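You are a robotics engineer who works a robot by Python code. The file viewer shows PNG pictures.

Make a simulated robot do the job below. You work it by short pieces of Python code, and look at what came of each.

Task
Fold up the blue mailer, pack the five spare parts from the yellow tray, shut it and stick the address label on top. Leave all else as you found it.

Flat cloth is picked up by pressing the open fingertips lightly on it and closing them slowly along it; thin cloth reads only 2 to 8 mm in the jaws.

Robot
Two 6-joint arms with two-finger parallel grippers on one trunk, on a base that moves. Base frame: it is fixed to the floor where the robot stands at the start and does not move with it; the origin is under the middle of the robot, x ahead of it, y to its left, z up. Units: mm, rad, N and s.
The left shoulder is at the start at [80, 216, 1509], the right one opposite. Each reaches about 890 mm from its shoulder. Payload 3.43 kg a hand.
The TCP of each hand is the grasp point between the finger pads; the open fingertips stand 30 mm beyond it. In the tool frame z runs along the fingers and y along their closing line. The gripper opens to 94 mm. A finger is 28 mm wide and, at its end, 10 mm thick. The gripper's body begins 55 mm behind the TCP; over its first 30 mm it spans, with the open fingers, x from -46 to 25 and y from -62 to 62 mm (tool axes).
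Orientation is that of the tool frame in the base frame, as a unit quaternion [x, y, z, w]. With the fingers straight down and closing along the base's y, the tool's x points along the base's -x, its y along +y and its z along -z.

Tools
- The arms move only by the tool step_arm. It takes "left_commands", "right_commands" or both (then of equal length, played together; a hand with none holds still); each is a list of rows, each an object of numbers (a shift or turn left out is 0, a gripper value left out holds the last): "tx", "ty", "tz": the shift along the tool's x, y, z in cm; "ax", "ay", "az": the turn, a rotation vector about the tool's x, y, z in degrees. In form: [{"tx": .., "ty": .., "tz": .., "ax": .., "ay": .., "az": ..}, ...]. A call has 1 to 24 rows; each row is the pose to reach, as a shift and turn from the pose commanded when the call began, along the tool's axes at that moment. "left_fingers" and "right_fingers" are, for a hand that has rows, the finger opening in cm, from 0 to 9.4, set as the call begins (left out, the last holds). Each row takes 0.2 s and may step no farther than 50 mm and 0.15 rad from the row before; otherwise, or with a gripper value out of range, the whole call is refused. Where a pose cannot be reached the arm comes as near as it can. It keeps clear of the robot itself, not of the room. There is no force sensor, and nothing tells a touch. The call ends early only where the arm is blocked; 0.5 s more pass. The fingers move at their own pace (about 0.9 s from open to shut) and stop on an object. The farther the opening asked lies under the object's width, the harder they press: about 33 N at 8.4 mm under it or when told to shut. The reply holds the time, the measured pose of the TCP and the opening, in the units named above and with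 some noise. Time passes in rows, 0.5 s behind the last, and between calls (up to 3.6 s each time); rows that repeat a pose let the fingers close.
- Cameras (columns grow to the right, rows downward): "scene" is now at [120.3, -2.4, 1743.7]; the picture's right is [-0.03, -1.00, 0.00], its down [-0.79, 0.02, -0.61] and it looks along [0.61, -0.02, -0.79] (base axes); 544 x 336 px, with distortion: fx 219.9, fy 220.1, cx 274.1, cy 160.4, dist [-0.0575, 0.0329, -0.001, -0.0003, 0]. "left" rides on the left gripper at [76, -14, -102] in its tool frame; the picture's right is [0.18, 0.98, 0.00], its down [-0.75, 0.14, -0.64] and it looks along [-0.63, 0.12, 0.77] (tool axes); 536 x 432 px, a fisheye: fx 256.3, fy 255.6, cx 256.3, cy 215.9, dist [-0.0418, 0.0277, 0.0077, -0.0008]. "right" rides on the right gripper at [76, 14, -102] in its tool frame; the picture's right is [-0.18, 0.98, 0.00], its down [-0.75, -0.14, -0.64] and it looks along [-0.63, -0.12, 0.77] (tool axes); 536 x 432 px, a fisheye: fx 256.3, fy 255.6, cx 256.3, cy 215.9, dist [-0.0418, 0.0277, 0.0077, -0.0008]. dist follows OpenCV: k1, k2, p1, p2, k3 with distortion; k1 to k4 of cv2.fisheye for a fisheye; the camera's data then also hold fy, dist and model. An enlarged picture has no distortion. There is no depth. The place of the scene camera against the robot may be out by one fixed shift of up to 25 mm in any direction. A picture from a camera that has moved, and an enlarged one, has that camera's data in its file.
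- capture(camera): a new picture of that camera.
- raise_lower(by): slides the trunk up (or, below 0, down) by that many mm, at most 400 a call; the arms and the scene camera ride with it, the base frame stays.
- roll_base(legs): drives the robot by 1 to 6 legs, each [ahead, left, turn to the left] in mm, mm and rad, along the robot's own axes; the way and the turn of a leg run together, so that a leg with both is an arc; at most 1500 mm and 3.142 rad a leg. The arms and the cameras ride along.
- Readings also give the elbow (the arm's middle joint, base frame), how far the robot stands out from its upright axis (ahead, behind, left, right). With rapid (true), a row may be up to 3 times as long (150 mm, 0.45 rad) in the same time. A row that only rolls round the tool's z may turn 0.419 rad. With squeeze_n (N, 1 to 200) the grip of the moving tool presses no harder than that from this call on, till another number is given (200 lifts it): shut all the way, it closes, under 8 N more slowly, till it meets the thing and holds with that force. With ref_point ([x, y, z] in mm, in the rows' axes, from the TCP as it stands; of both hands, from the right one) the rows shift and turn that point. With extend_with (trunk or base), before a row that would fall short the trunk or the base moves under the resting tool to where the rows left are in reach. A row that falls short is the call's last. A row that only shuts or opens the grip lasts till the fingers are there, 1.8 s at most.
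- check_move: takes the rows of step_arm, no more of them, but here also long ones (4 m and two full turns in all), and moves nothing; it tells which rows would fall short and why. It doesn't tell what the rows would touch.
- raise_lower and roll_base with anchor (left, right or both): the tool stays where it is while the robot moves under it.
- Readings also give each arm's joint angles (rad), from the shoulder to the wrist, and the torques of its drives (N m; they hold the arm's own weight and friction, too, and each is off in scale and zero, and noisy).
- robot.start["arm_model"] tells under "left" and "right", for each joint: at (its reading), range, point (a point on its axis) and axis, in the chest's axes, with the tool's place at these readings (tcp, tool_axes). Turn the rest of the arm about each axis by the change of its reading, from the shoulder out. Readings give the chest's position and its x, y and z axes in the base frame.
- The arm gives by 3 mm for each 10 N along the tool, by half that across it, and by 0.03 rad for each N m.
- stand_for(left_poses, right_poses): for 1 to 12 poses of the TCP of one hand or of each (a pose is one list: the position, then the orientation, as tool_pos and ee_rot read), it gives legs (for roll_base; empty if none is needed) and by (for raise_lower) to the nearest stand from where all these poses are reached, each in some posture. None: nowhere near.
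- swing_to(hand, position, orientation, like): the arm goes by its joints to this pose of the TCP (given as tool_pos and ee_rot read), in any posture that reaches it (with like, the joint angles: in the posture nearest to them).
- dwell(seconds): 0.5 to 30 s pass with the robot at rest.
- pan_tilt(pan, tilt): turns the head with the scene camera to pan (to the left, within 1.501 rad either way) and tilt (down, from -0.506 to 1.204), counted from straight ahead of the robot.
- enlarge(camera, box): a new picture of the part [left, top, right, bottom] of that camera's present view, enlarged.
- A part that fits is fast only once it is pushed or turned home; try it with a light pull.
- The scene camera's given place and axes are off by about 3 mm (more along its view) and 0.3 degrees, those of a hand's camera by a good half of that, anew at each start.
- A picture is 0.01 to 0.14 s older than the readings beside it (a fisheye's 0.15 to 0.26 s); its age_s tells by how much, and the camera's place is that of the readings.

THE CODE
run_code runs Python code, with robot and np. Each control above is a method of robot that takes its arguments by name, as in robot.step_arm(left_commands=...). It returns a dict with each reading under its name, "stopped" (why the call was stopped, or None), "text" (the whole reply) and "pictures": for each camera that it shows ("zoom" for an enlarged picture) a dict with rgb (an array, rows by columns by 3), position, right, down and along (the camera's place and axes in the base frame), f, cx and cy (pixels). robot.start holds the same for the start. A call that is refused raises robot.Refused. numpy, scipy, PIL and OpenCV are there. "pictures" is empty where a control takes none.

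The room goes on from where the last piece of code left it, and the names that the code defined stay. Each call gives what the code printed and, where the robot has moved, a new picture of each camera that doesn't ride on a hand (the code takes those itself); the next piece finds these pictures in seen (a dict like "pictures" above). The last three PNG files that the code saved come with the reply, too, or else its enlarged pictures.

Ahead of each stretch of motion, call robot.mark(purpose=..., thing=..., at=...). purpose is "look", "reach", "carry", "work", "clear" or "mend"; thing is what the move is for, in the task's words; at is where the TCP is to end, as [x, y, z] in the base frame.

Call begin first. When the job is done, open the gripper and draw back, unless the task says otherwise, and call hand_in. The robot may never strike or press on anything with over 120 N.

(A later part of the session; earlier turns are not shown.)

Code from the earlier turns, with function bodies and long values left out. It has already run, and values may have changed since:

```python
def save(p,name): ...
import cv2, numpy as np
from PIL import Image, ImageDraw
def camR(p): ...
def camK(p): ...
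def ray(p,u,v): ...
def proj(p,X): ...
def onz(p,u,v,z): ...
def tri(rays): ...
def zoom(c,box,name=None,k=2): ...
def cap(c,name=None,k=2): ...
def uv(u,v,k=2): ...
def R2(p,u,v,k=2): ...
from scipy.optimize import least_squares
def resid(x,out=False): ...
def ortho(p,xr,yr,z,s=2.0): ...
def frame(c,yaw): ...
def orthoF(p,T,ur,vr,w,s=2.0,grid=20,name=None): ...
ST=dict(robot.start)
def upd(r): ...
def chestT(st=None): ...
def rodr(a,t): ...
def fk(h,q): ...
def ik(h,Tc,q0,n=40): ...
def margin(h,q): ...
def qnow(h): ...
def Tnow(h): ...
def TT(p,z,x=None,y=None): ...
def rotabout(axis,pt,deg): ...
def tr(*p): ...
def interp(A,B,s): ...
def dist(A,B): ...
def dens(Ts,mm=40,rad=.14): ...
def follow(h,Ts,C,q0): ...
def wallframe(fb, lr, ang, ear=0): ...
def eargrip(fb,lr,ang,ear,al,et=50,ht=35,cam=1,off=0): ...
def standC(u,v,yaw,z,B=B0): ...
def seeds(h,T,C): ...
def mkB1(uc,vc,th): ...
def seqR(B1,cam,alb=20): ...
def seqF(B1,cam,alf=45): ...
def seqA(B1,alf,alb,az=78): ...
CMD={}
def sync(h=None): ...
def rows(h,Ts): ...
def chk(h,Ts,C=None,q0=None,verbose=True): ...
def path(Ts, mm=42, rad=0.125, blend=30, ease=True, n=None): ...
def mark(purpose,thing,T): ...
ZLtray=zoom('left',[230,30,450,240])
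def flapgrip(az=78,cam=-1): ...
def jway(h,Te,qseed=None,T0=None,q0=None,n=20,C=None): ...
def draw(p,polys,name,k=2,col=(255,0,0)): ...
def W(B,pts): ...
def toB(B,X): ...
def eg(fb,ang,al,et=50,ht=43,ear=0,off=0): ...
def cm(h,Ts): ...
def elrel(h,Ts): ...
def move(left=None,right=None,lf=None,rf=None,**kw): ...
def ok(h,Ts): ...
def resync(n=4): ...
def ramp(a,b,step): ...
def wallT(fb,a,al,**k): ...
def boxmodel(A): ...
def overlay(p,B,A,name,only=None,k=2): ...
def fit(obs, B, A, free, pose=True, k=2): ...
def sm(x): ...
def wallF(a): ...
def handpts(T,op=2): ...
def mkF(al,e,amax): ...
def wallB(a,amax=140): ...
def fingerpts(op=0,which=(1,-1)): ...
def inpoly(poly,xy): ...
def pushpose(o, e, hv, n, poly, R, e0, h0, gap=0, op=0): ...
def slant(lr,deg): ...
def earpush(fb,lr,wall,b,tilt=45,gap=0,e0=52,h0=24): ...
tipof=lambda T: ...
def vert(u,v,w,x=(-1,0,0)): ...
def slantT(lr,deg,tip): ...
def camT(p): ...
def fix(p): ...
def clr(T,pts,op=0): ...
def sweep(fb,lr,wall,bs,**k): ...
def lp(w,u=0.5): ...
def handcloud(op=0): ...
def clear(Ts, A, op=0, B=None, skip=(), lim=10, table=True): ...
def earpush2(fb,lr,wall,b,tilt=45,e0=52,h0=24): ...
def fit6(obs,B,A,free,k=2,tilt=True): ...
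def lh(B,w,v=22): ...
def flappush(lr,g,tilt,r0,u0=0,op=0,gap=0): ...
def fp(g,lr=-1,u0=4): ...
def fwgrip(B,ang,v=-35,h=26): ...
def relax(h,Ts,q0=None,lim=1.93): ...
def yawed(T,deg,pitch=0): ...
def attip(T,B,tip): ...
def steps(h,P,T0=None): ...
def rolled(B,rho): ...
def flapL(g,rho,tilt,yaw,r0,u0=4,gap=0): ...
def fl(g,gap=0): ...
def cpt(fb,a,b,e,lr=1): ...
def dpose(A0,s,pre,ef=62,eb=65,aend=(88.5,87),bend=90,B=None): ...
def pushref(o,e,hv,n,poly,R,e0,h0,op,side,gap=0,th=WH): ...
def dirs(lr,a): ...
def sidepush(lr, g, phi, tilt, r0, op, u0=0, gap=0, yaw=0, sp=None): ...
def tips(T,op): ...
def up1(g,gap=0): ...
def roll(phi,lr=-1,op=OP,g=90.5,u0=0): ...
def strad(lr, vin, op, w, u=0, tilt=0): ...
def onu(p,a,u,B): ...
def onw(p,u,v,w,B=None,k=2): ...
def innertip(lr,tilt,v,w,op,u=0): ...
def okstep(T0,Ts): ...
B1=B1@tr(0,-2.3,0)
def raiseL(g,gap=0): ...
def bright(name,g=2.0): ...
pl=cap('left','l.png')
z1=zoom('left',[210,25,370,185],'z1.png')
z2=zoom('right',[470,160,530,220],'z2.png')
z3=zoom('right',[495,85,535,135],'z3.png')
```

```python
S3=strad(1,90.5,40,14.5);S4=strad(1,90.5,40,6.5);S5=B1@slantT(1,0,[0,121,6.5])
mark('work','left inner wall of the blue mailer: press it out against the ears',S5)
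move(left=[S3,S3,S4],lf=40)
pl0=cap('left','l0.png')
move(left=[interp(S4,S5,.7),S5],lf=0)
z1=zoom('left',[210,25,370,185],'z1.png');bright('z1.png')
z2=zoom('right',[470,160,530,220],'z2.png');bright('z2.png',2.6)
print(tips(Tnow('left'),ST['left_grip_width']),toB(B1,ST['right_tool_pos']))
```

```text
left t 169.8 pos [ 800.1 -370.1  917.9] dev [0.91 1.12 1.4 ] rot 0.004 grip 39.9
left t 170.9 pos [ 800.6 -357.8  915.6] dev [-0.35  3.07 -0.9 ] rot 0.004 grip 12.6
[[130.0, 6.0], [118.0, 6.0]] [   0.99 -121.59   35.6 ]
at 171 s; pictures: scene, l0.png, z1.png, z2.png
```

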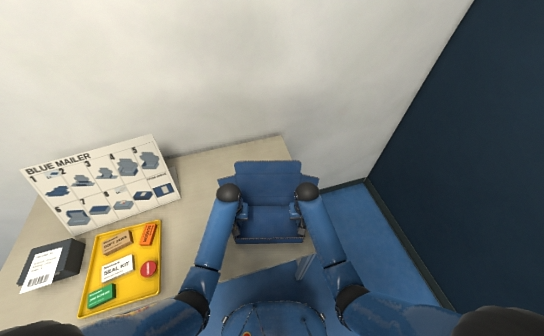

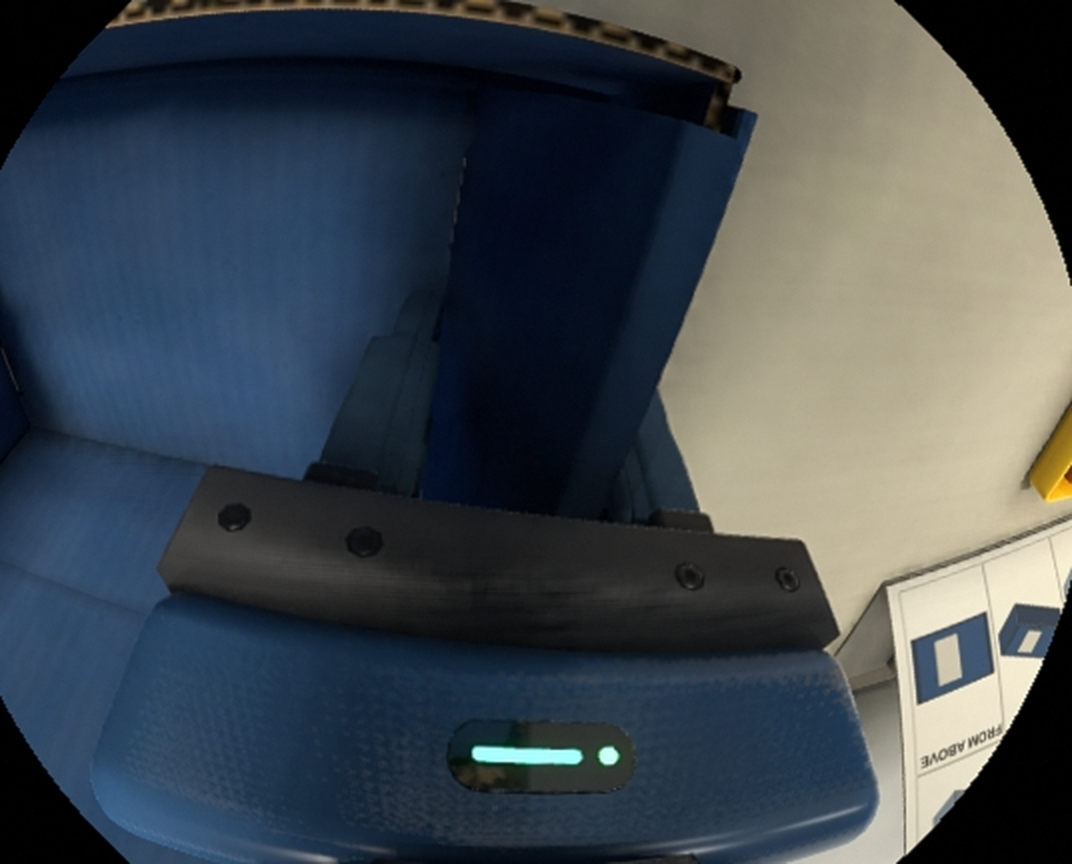

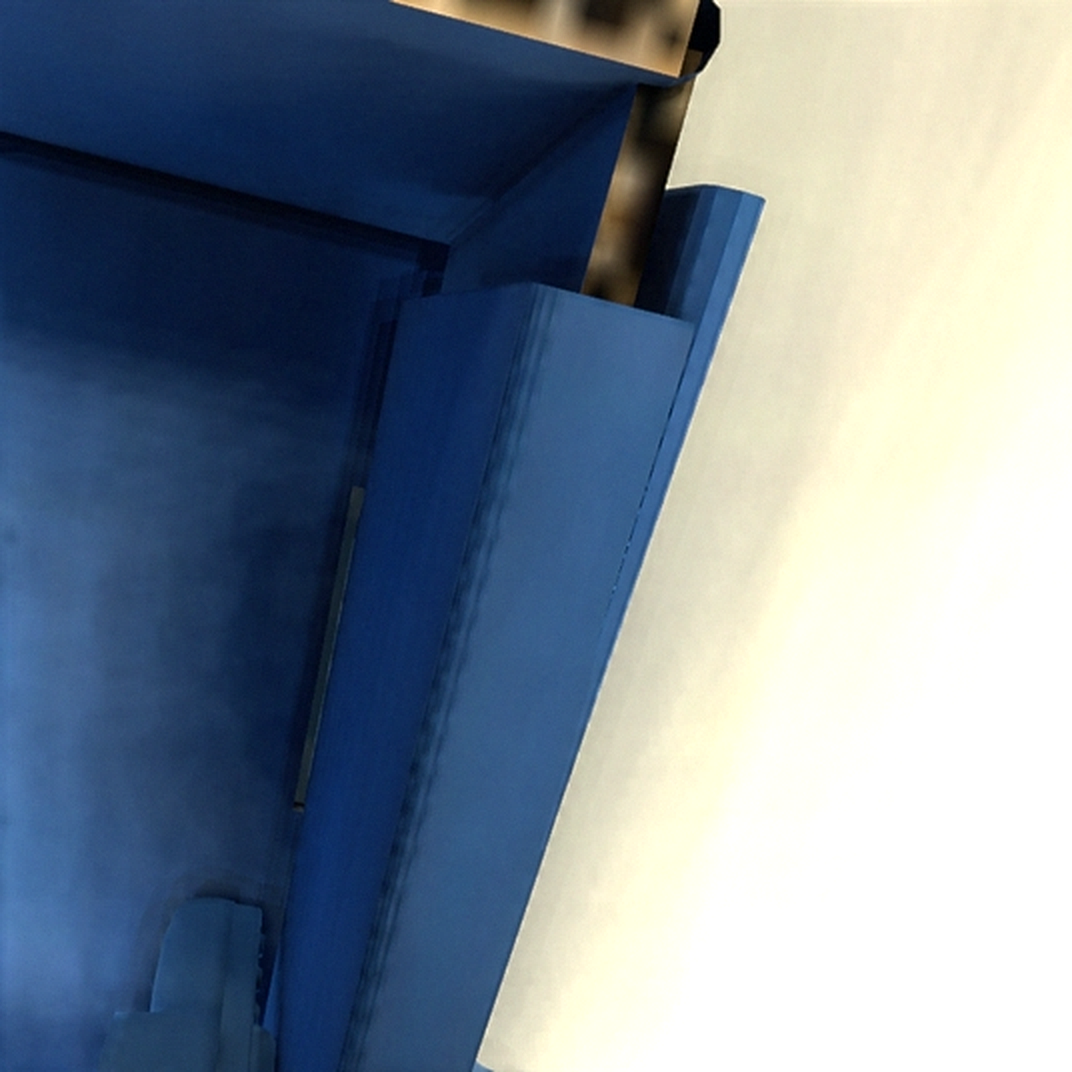

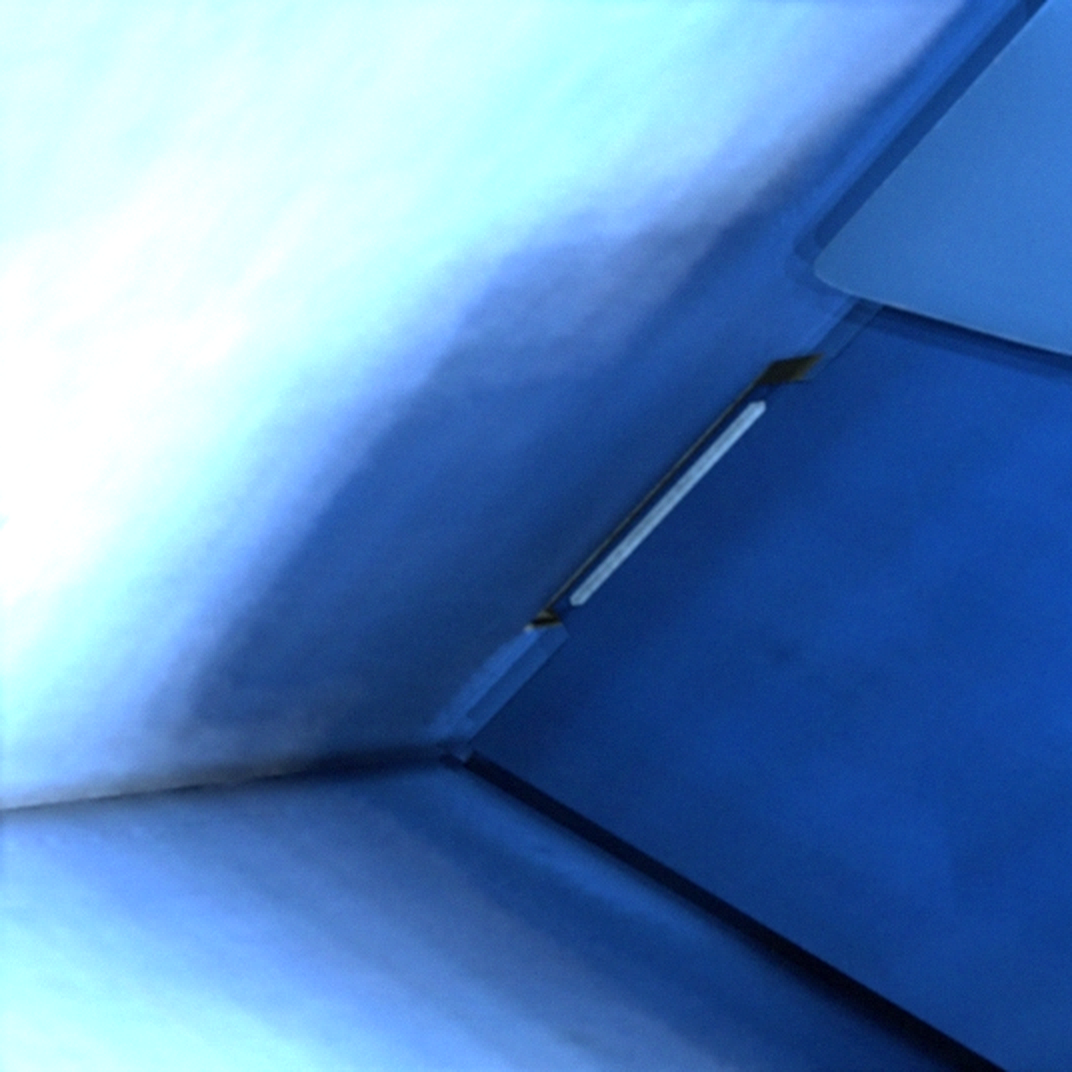

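```python
D1=B1@slantT(1,0,[0,123,-6])
mark('work','left inner wall of the blue mailer: press it down until the tabs drop into the slots',D1)
move(left=path([CMD['left'],D1],n=4),squeeze_n=14)
z1=zoom('left',[210,25,370,185],'z1.png');bright('z1.png')
z2=zoom('right',[470,160,530,220],'z2.png');bright('z2.png',2.6)
print(tips(Tnow('left'),ST['left_grip_width']),toB(B1,ST['right_tool_pos']),ST['right_grip_width'])
```

```text
left t 172.0 pos [ 802.1 -360.3  914.4] dev [ 0.82 -1.4  10.4 ] rot 0.008 grip 13.8
[[129.0, 4.0], [115.0, 4.0]] [  -0.01 -122.27   35.8 ] 12.9
at 172 s; pictures: scene, z1.png, z2.png
```

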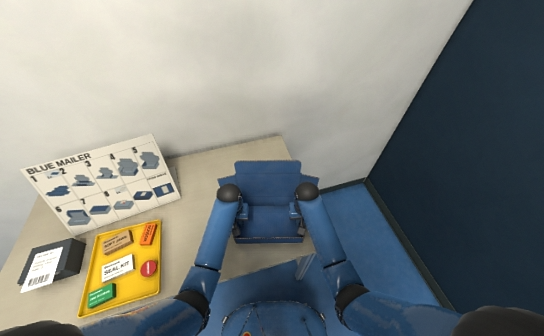

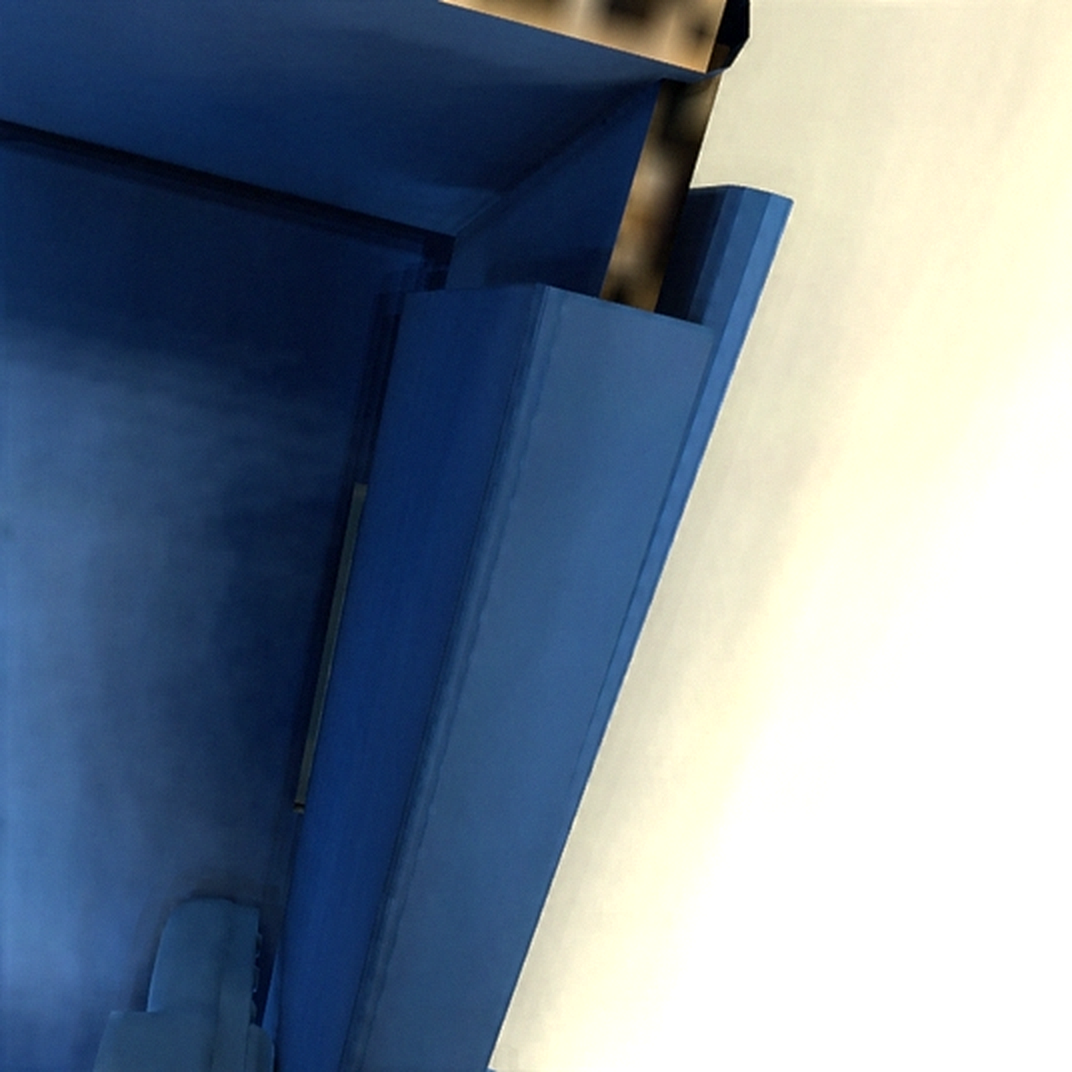

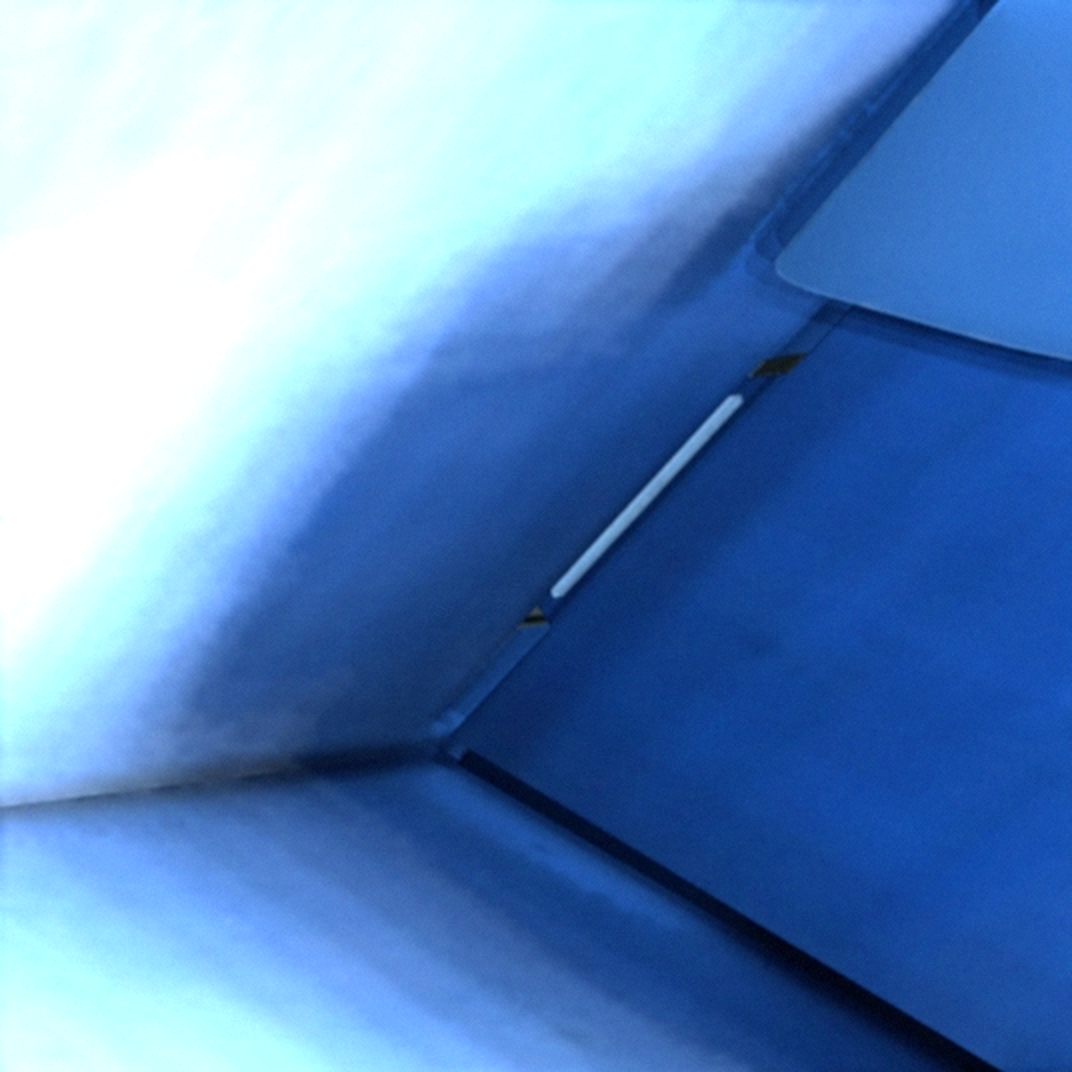

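```python
def onv(p,a,b,v,k=2):
    o,d=R2(p,a,b,k);o=toB(B1,o);d=B1[:3,:3].T@d;return o+d*(v-o[1])/d[1]
s0=onw(z2,750,376,2.3);s1=onw(z2,518,627,2.3);print('slot near edge',s0,s1)
v0=(s0[1]+s1[1])/2
for n,p,dv in [('caps a',(737,400),1.2),('caps b',(557,592),1.2),('edge',(806,353),1.0),('edge2',(551,624),1.0),('corner',(462,752),1.0),('finger',(777,268),-13)]:
    print(n,onv(z2,*p,v0+dv))
print(onw(z1,354,484,2.3),onw(z1,366,486,3),onw(z1,294,811,2.3),onw(z1,305,812,3))
print(toB(B1,z2['position']))
```

```text
slot near edge [ 26.62 116.34   2.3 ] [ 57.03 116.04   2.3 ]
caps a [ 29.47 117.39   2.2 ]
caps b [ 52.78 117.39   1.94]
edge [ 23.68 117.19   3.86]
edge2 [ 55.93 117.19   3.65]
corner [ 72.88 117.19   5.77]
finger [ 11.63 103.19   6.4 ]
[-56.34 115.66   2.3 ] [-56.49 116.8    3.  ] [-23.39 115.51   2.3 ] [-23.78 116.74   3.  ]
[ -76.52 -105.34  139.1 ]
at 172 s; pictures: none, as the robot has not moved
```

```python
D2=B1@slantT(1,0,[0,123,-11])
mark('work','left inner wall of the blue mailer: press it home',D2)
move(left=path([CMD['left'],D2],n=2),squeeze_n=12)
z2=zoom('right',[470,160,530,220],'z2.png');bright('z2.png',2.6)
print(tips(Tnow('left'),ST['left_grip_width']),toB(B1,ST['left_tool_pos']))
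z3=zoom('left',[0,150,50,215],'z3.png');bright('z3.png',2.6)
```

```text
left t 172.8 pos [ 802.3 -360.   912. ] dev [ 1.02 -1.1  13.  ] rot 0.007 grip 13.7
[[129.0, 2.0], [115.0, 2.0]] [  1.19 122.08  32.  ]
at 173 s; pictures: scene, z2.png, z3.png
```

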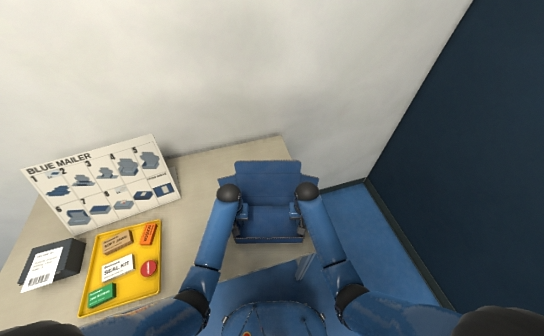

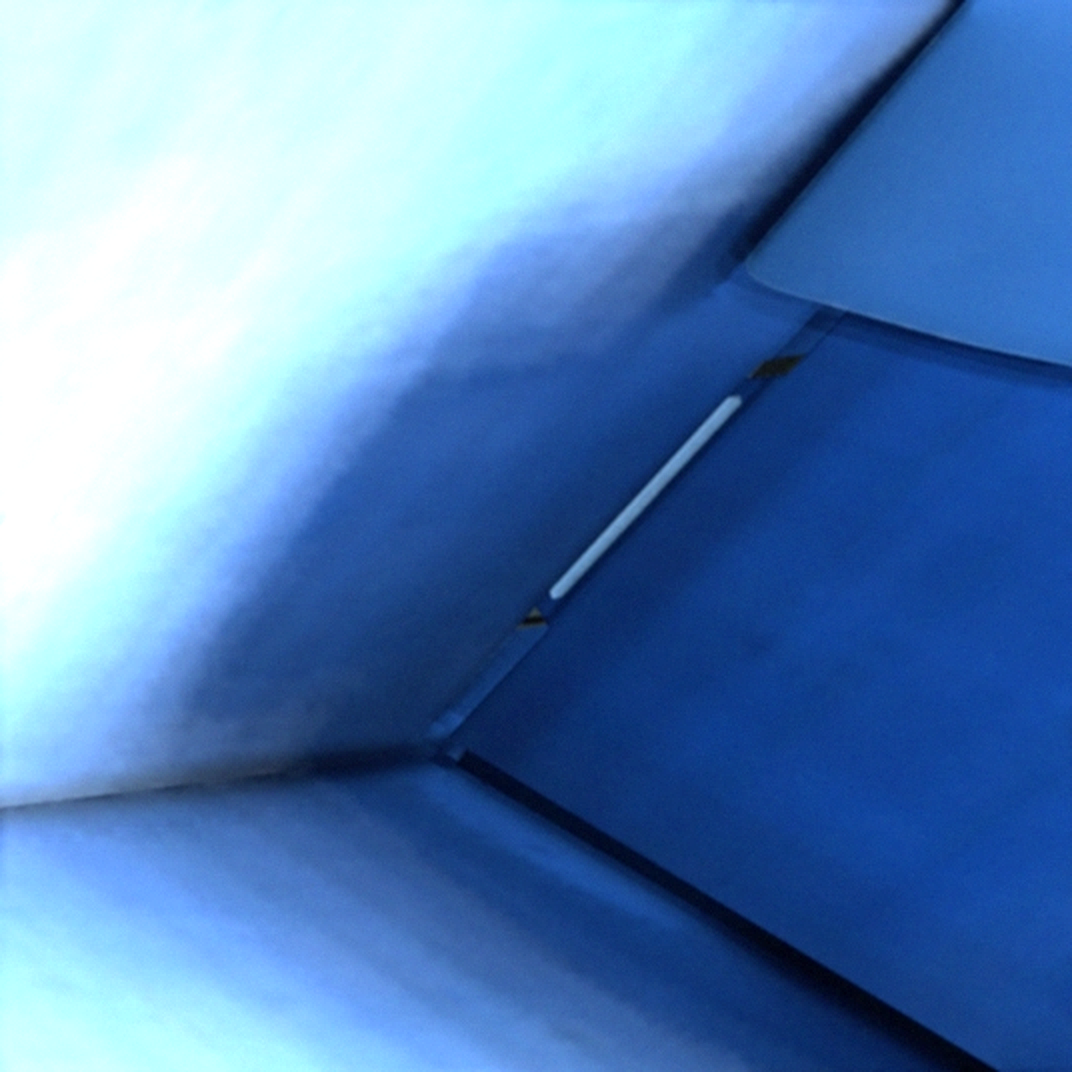

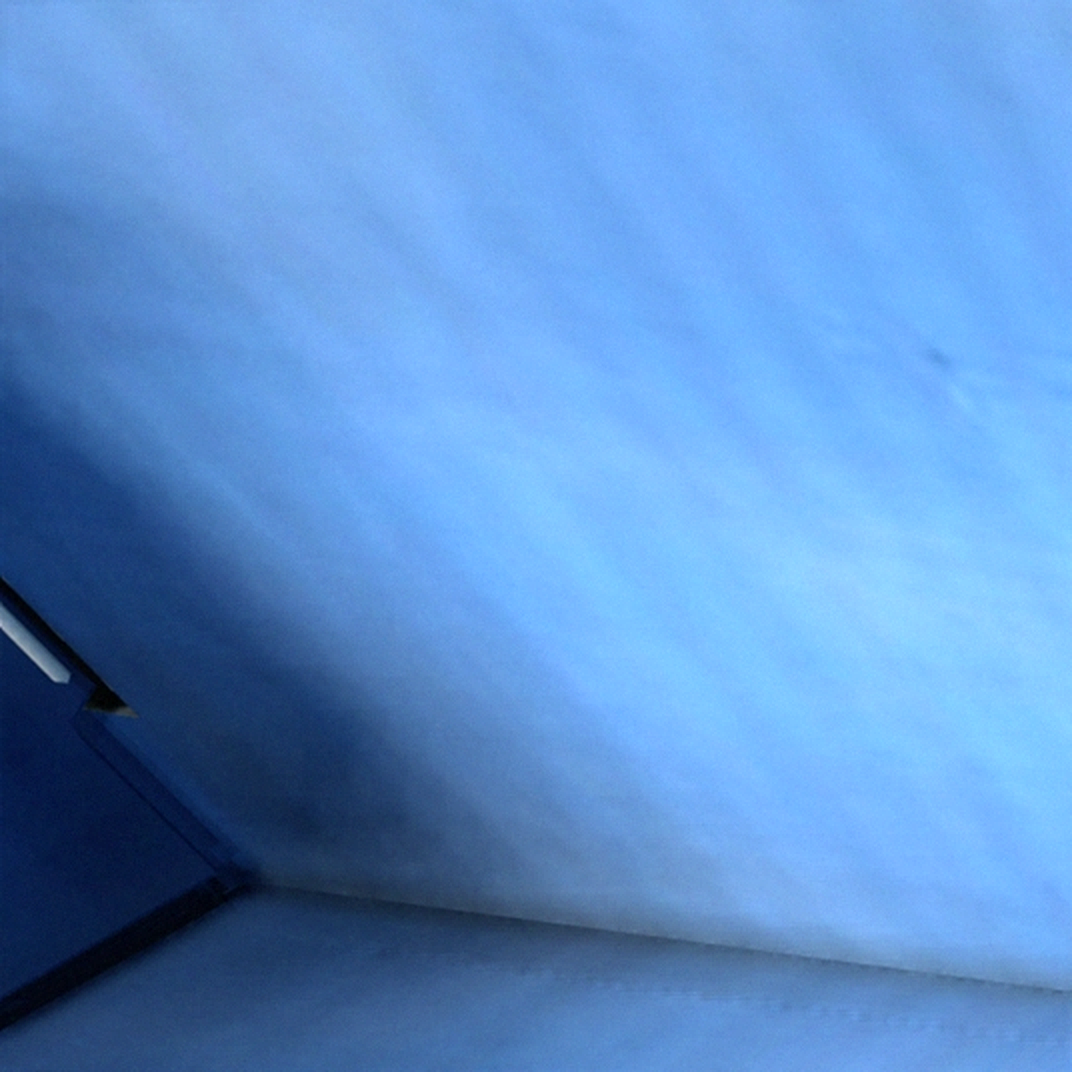

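```python
L0=CMD['left'];L1=B1@slantT(1,0,[0,122.3,2.5])
R0=CMD['right'];R1=B1@slantT(-1,0,[0,-121.8,-9.5]);R2_=B1@slantT(-1,0,[0,-121.8,2.5])
mark('work','right inner wall of the blue mailer: press it down until the tabs drop into the slots',R1)
move(left=path([L0,L1],n=2),right=path([R0,R1],n=4),squeeze_n=12)
print(toB(B1,ST['right_tool_pos']),toB(B1,ST['left_tool_pos']))
z3=zoom('left',[0,150,50,215],'z3.png');bright('z3.png',2.6)
z2=zoom('right',[470,160,530,220],'z2.png');bright('z2.png',2.6)
z1=zoom('right',[200,30,300,190],'z1.png');bright('z1.png',2)
```

```text
left t 174.0 pos [ 801.  -358.4  913.4] dev [-0.16  1.19  0.9 ] rot 0.008 grip 13.7
right t 174.0 pos [ 760.8 -599.6  913. ] dev [ 0.51  0.64 12.5 ] rot 0.006 grip 13.6
[   0.4  -121.08   33.  ] [ -0.36 123.44  33.4 ]
at 174 s; pictures: scene, z3.png, z2.png, z1.png
```

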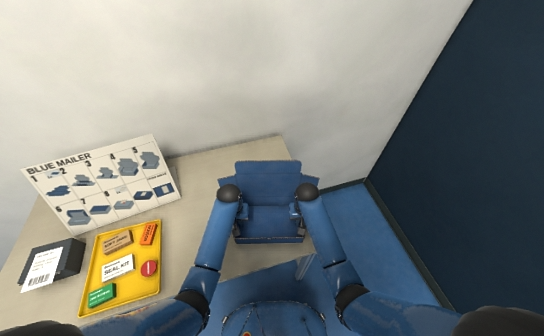

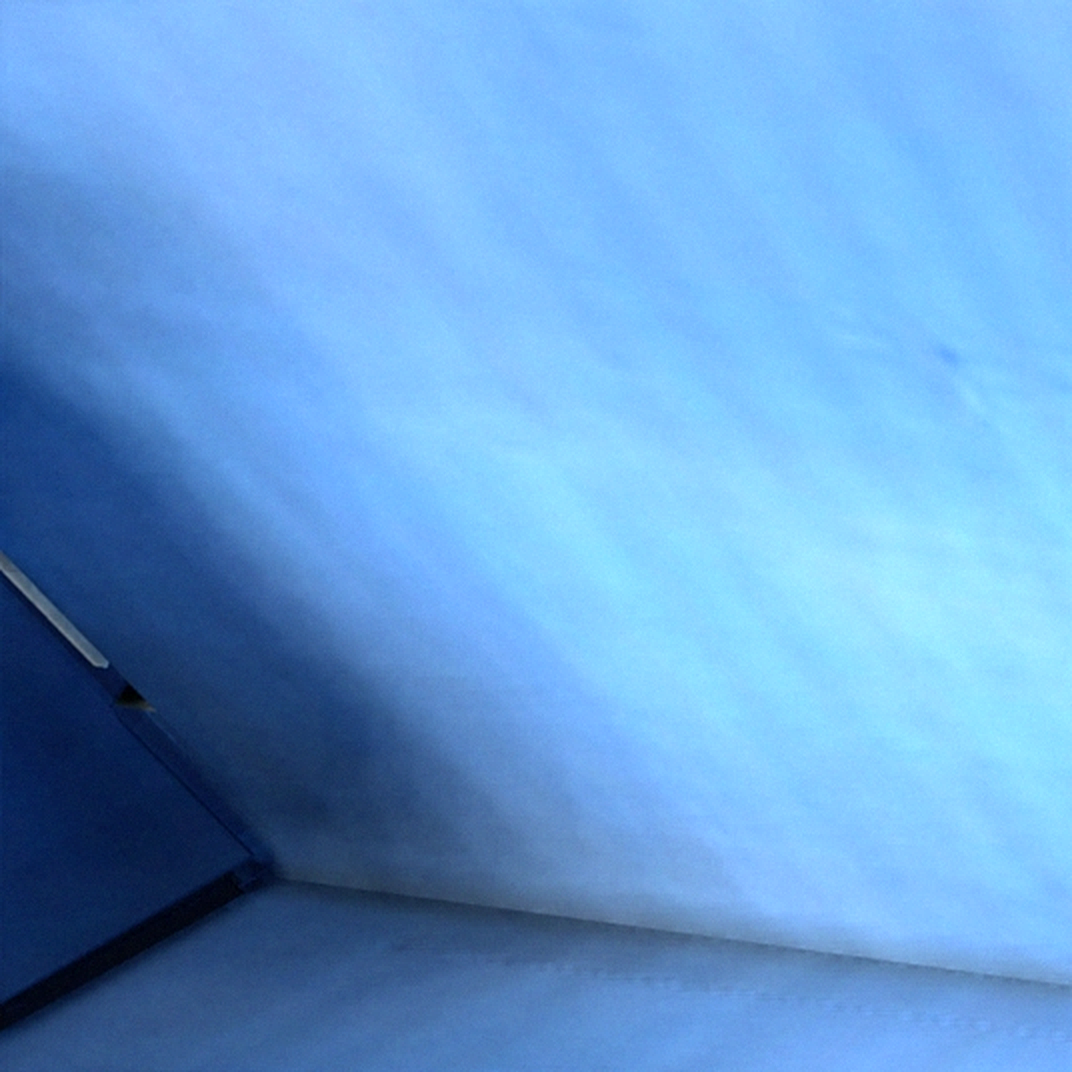

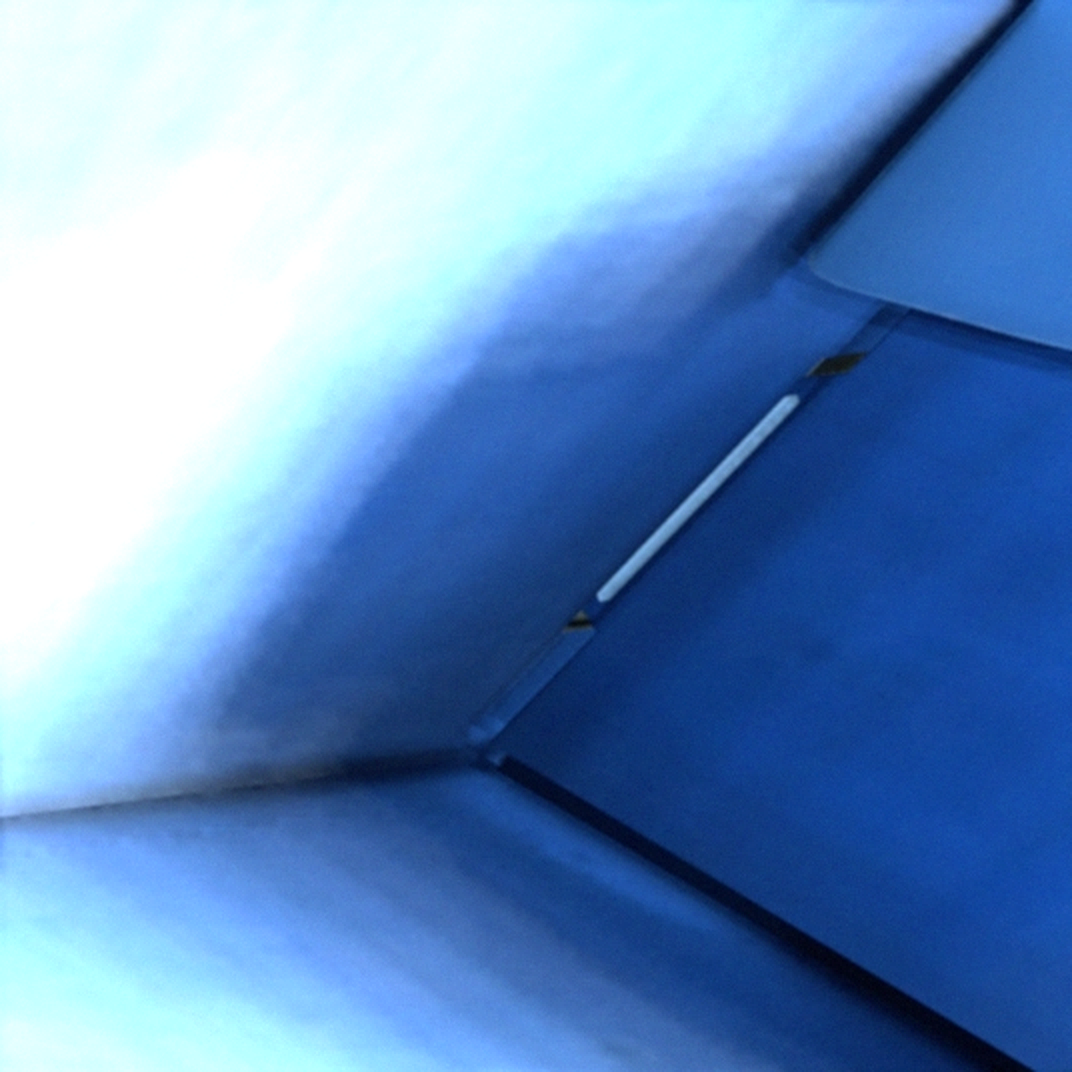

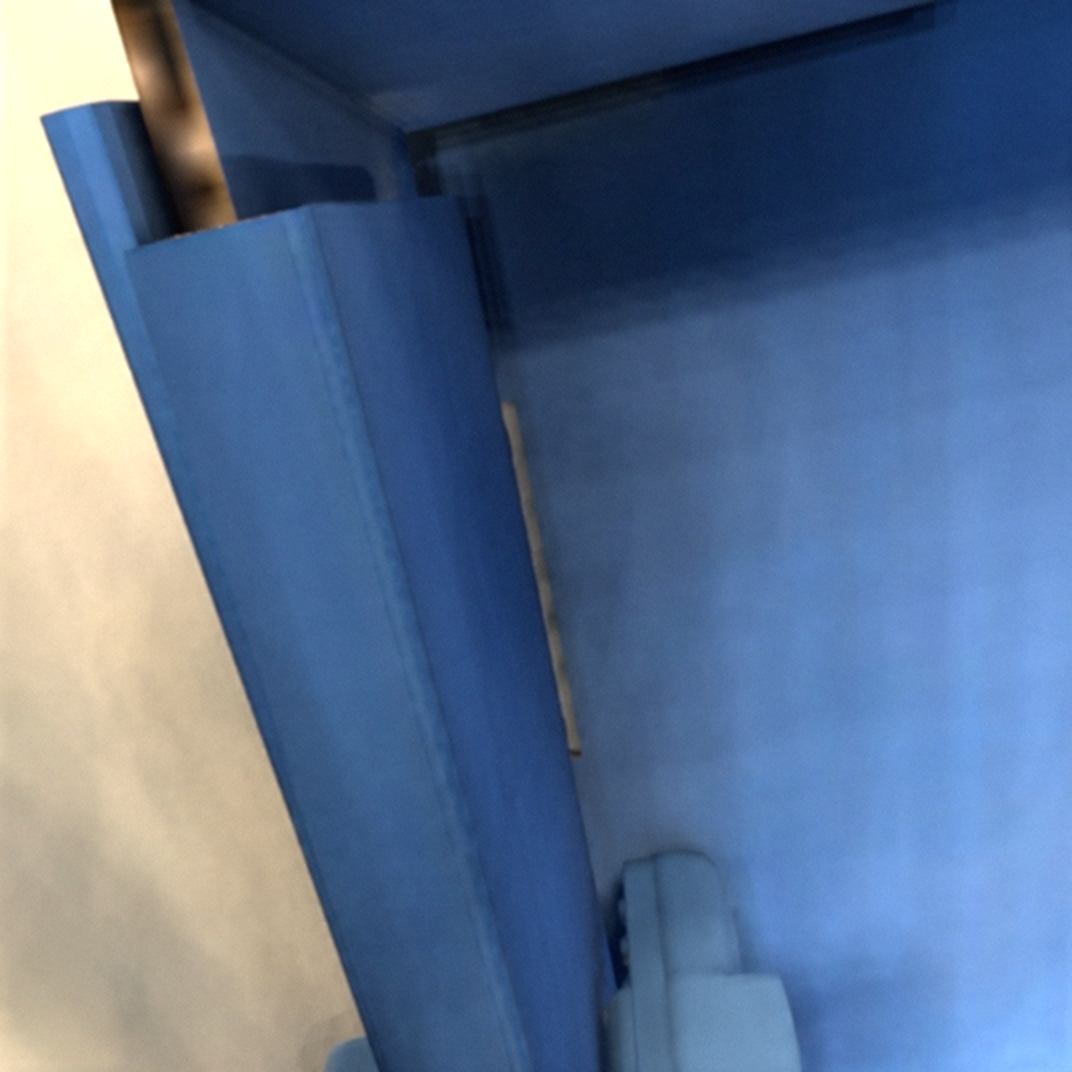

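```python
zt=fix(zoom('scene',[70,212,170,322],'zt.png'))
zc=fix(zoom('scene',[15,130,185,240],'zc.png'))
zd=fix(zoom('scene',[10,230,95,300],'zd.png'))
print(zt['position'],zt['rgb'].shape)
```

```text
[ 441.99 -437.55 1730.51] (333, 544, 3)
at 174 s; pictures: zt.png, zc.png, zd.png
```

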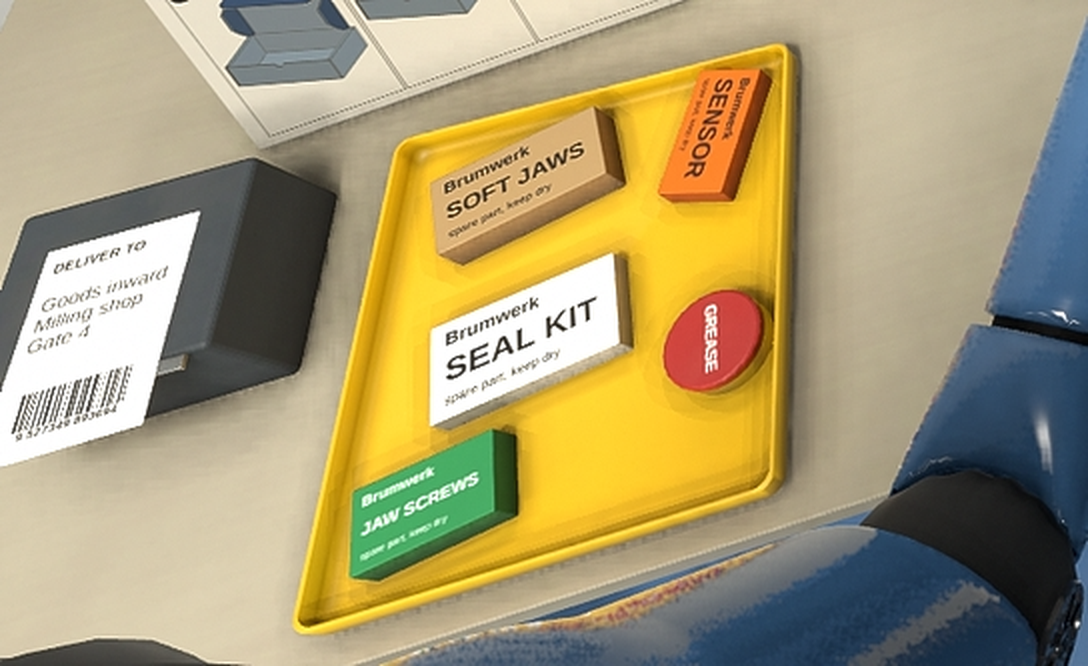

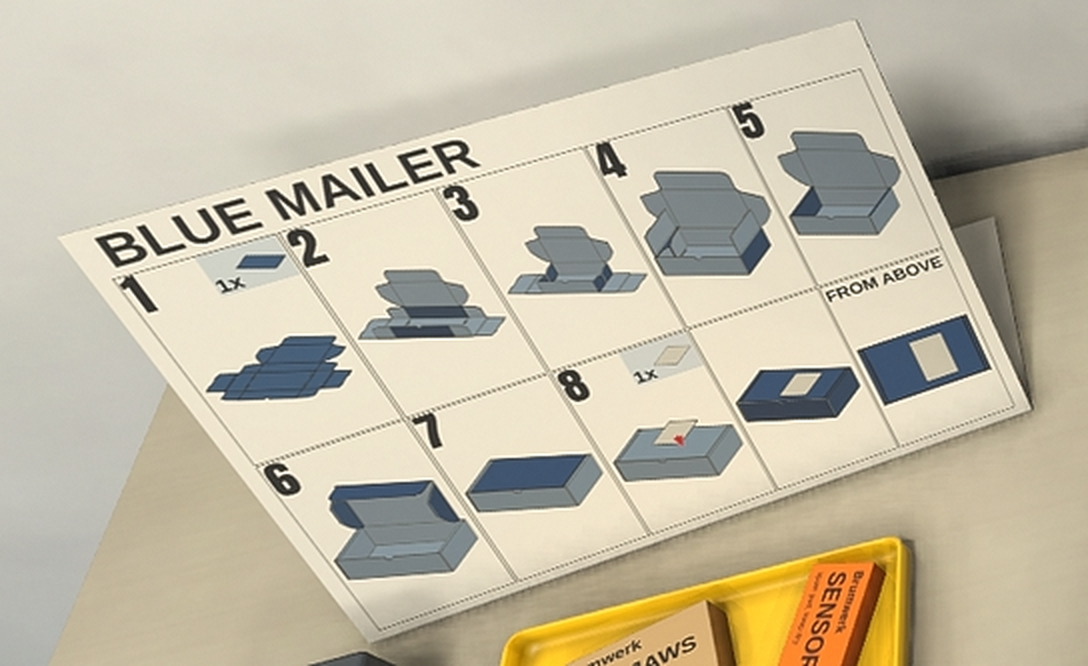

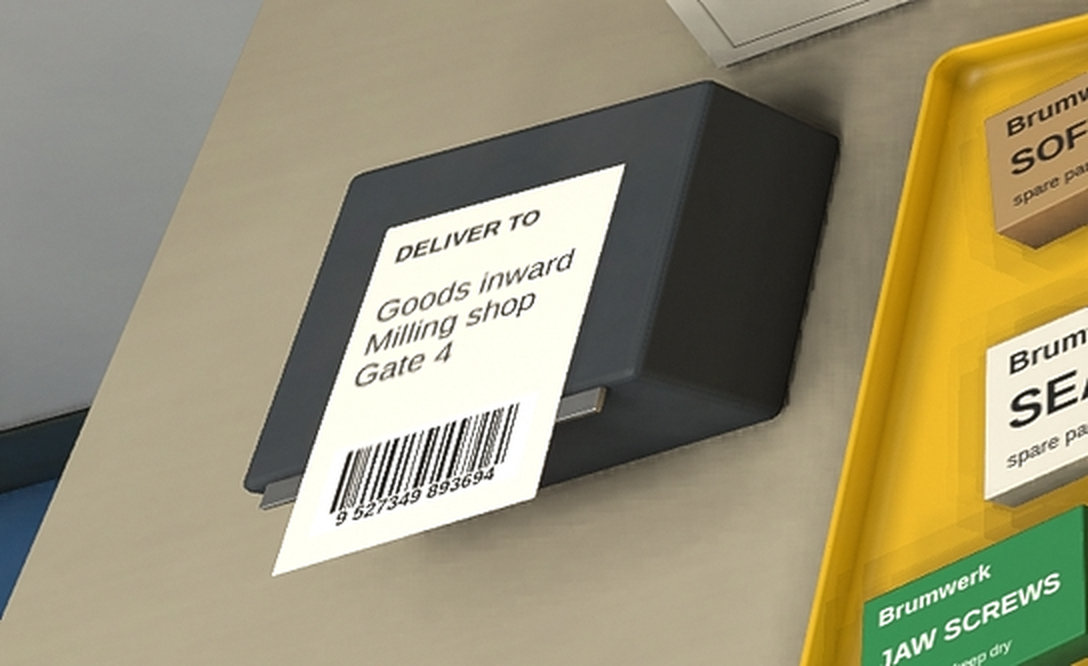

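```python
za=fix(zoom('scene',[96,218,160,258],'za.png'))
zb=fix(zoom('scene',[84,250,160,312],'zb.png'))
h,w=ZLtray['rgb'].shape[:2];Image.fromarray(ZLtray['rgb']).resize((2*w,2*h),Image.LANCZOS).save('zl.png');print(ZLtray['position'])
```

```text
[ 609.5 -100.1 1206.3]
at 174 s; pictures: za.png, zb.png, zl.png
```

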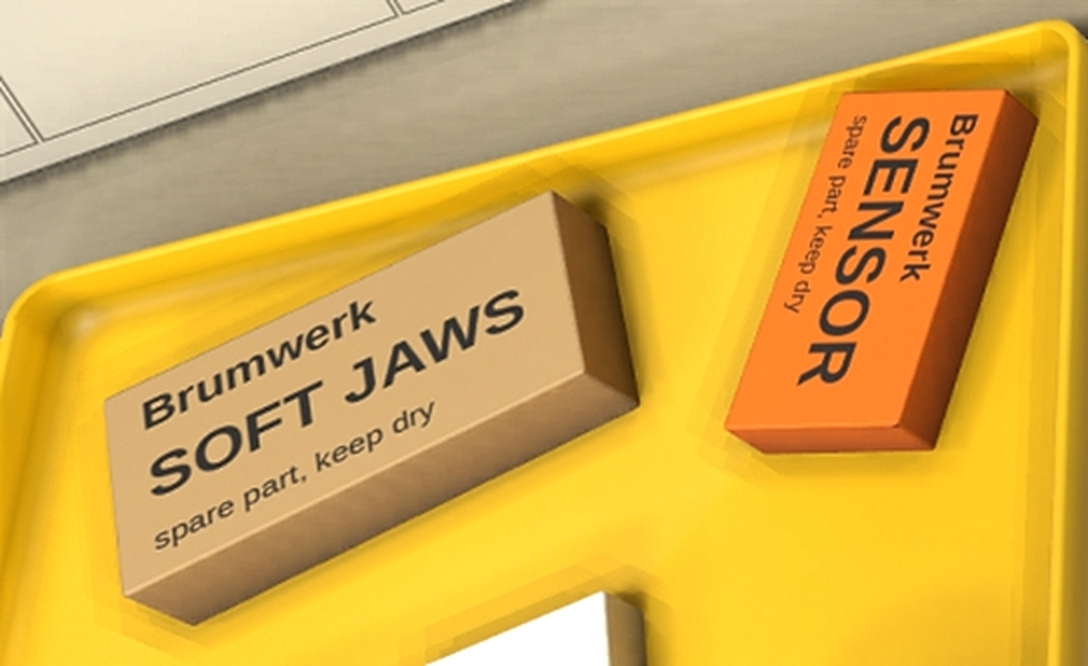

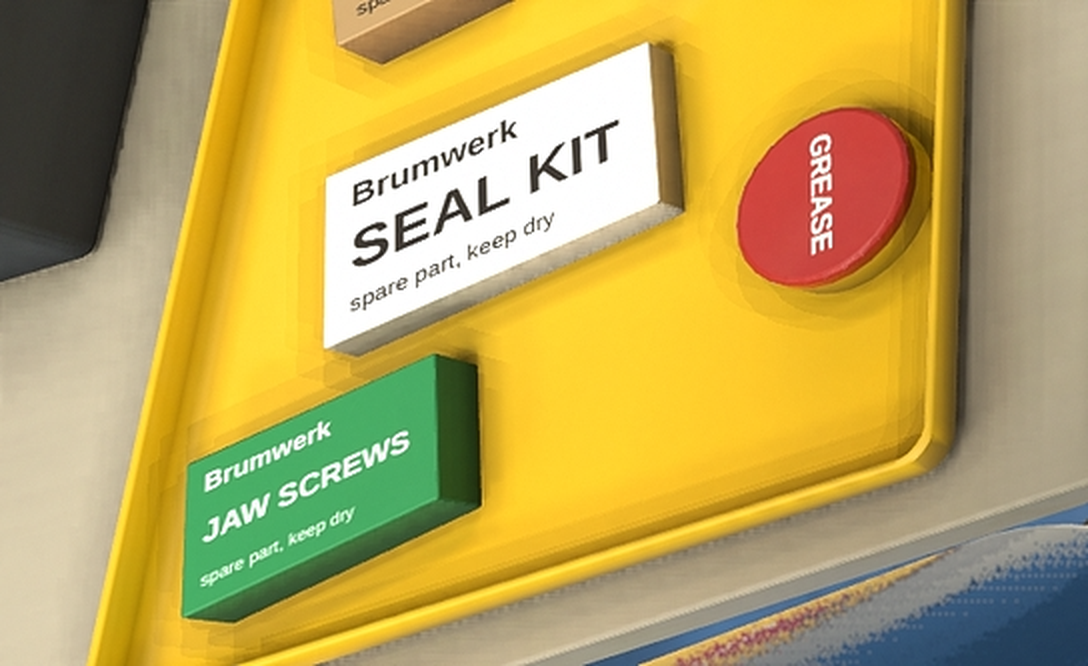

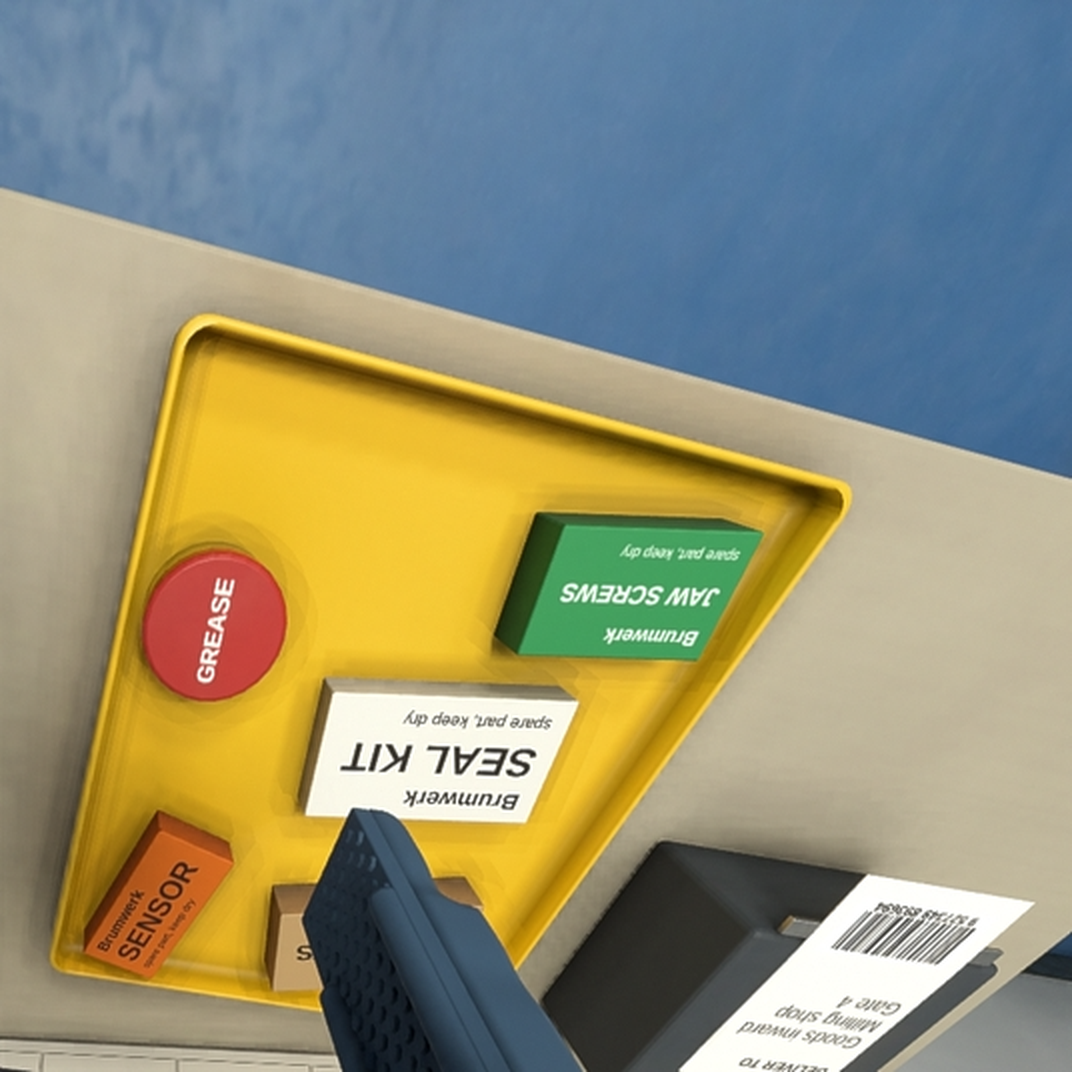

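```python
CN={'TL':(-1,1),'TR':(1,1),'BR':(1,-1),'BL':(-1,-1)}
def fitcub(obs,x0,z0=882):
    def f(x):
        r=[]
        for p,c,top,a,b in obs:
            s=CN[c];X=(frame([x[0],x[1],z0],x[2])@[s[0]*x[3]/2,s[1]*x[4]/2,x[5]*top,1])[:3]
            o,d=R2(p,a,b);r+=list(np.cross(X-o,d))
        return np.array(r)
    s=least_squares(f,x0);print(s.x.round(1),'res',np.linalg.norm(s.fun.reshape(-1,3),axis=1).round(1));return s.x
def O(p,top,bot): return [(p,c,1,*v) for c,v in top.items()]+[(p,c,0,*v) for c,v in bot.items()]
ob={'brown':O(za,dict(TL=(105,398),TR=(553,191),BR=(584,371),BL=(123,594)),dict(BL=(192,625),BR=(638,405),TR=(607,228))),
'orange':O(za,dict(TL=(1004,91),TR=(901,425),BR=(726,428),BL=(840,93)),dict(TL=(1037,116),TR=(934,449),BR=(762,452))),
'white':O(zb,dict(TL=(326,177),TR=(648,42),BR=(660,203),BL=(324,346)),dict(BL=(356,356),BR=(684,211),TR=(672,52))),
'green':O(zb,dict(TL=(189,464),TR=(436,354),BR=(438,497),BL=(181,614)),dict(BL=(235,621),BR=(481,506),TR=(477,364)))}
ol={'green':O(ZLtray,dict(TL=(696,659),TR=(520,654),BR=(562,526),BL=(762,531)),dict(TR=(496,633),BR=(538,513),BL=(724,519))),
'white':O(ZLtray,dict(TL=(527,822),TR=(306,815),BR=(333,691),BL=(579,701)),dict(BR=(325,677),BL=(561,686),TR=(298,800))),
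'orange':O(ZLtray,dict(TL=(84,949),TR=(157,826),BR=(233,859),BL=(149,979)),dict(TR=(160,811),BR=(230,843)))}
PT={}
for n in ob:
    x0=[750,50,-75 if n!='orange' else 180,80,40,20]
    print(n);PT[n]=fitcub(ob[n],x0)
    if n in ol: fitcub(ol[n],x0)
X,e=tri([R2(zb,821,195),R2(ZLtray,215,630)]);print('tin',X,e)
for p,pts in((zb,[(738,225),(850,108),(909,160),(805,281)]),(ZLtray,[(143,630),(220,553),(286,622),(208,700)])):
    print([np.linalg.norm(onz(p,*uv(a,b),X[2])-X).round(1) for a,b in pts])
for a,b in [(783,43),(400,142),(297,630),(778,492)]: print('tray',onz(zt,*uv(a,b),895))
```

```text
brown
[803.7  98.7 -70.5  95.6  48.9  24.9] res [0.3 0.2 0.2 0.  0.4 0.3 0.1]
orange
[815.7 -11.  170.8  79.5  39.9  17.7] res [0.5 0.3 0.4 0.3 0.2 0.3 0.1]
[818.9  -9.3 170.4  82.7  39.9  14.2] res [1.3 1.3 0.2 1.4 0.9 0.2]
white
[709.4  77.5 -75.6 100.   55.9  15.8] res [0.3 0.3 0.6 0.6 0.3 0.2 0.4]
[709.7  80.2 -75.2 101.   56.6  15.7] res [0.5 0.5 0.4 0.4 0.3 0.4 0.5]
green
[630.  107.  -75.3  69.4  43.   23.1] res [0.1 0.3 0.2 0.5 0.4 0.2 0.4]
[629.4 110.4 -74.9  69.6  43.4  21.9] res [0.4 0.8 0.9 0.2 0.7 0.2 0.3]
tin [686.02 -31.46 899.9 ] [0.1, 0.1]
[np.float64(25.8), np.float64(27.0), np.float64(27.8), np.float64(25.7)]
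[np.float64(27.5), np.float64(26.8), np.float64(26.9), np.float64(27.2)]
tray [870.52 -47.13 895.  ]
tray [847.64 187.52 895.  ]
tray [582.66 161.83 895.  ]
tray [599.54 -78.22 895.  ]
at 174 s; pictures: none, as the robot has not moved
```

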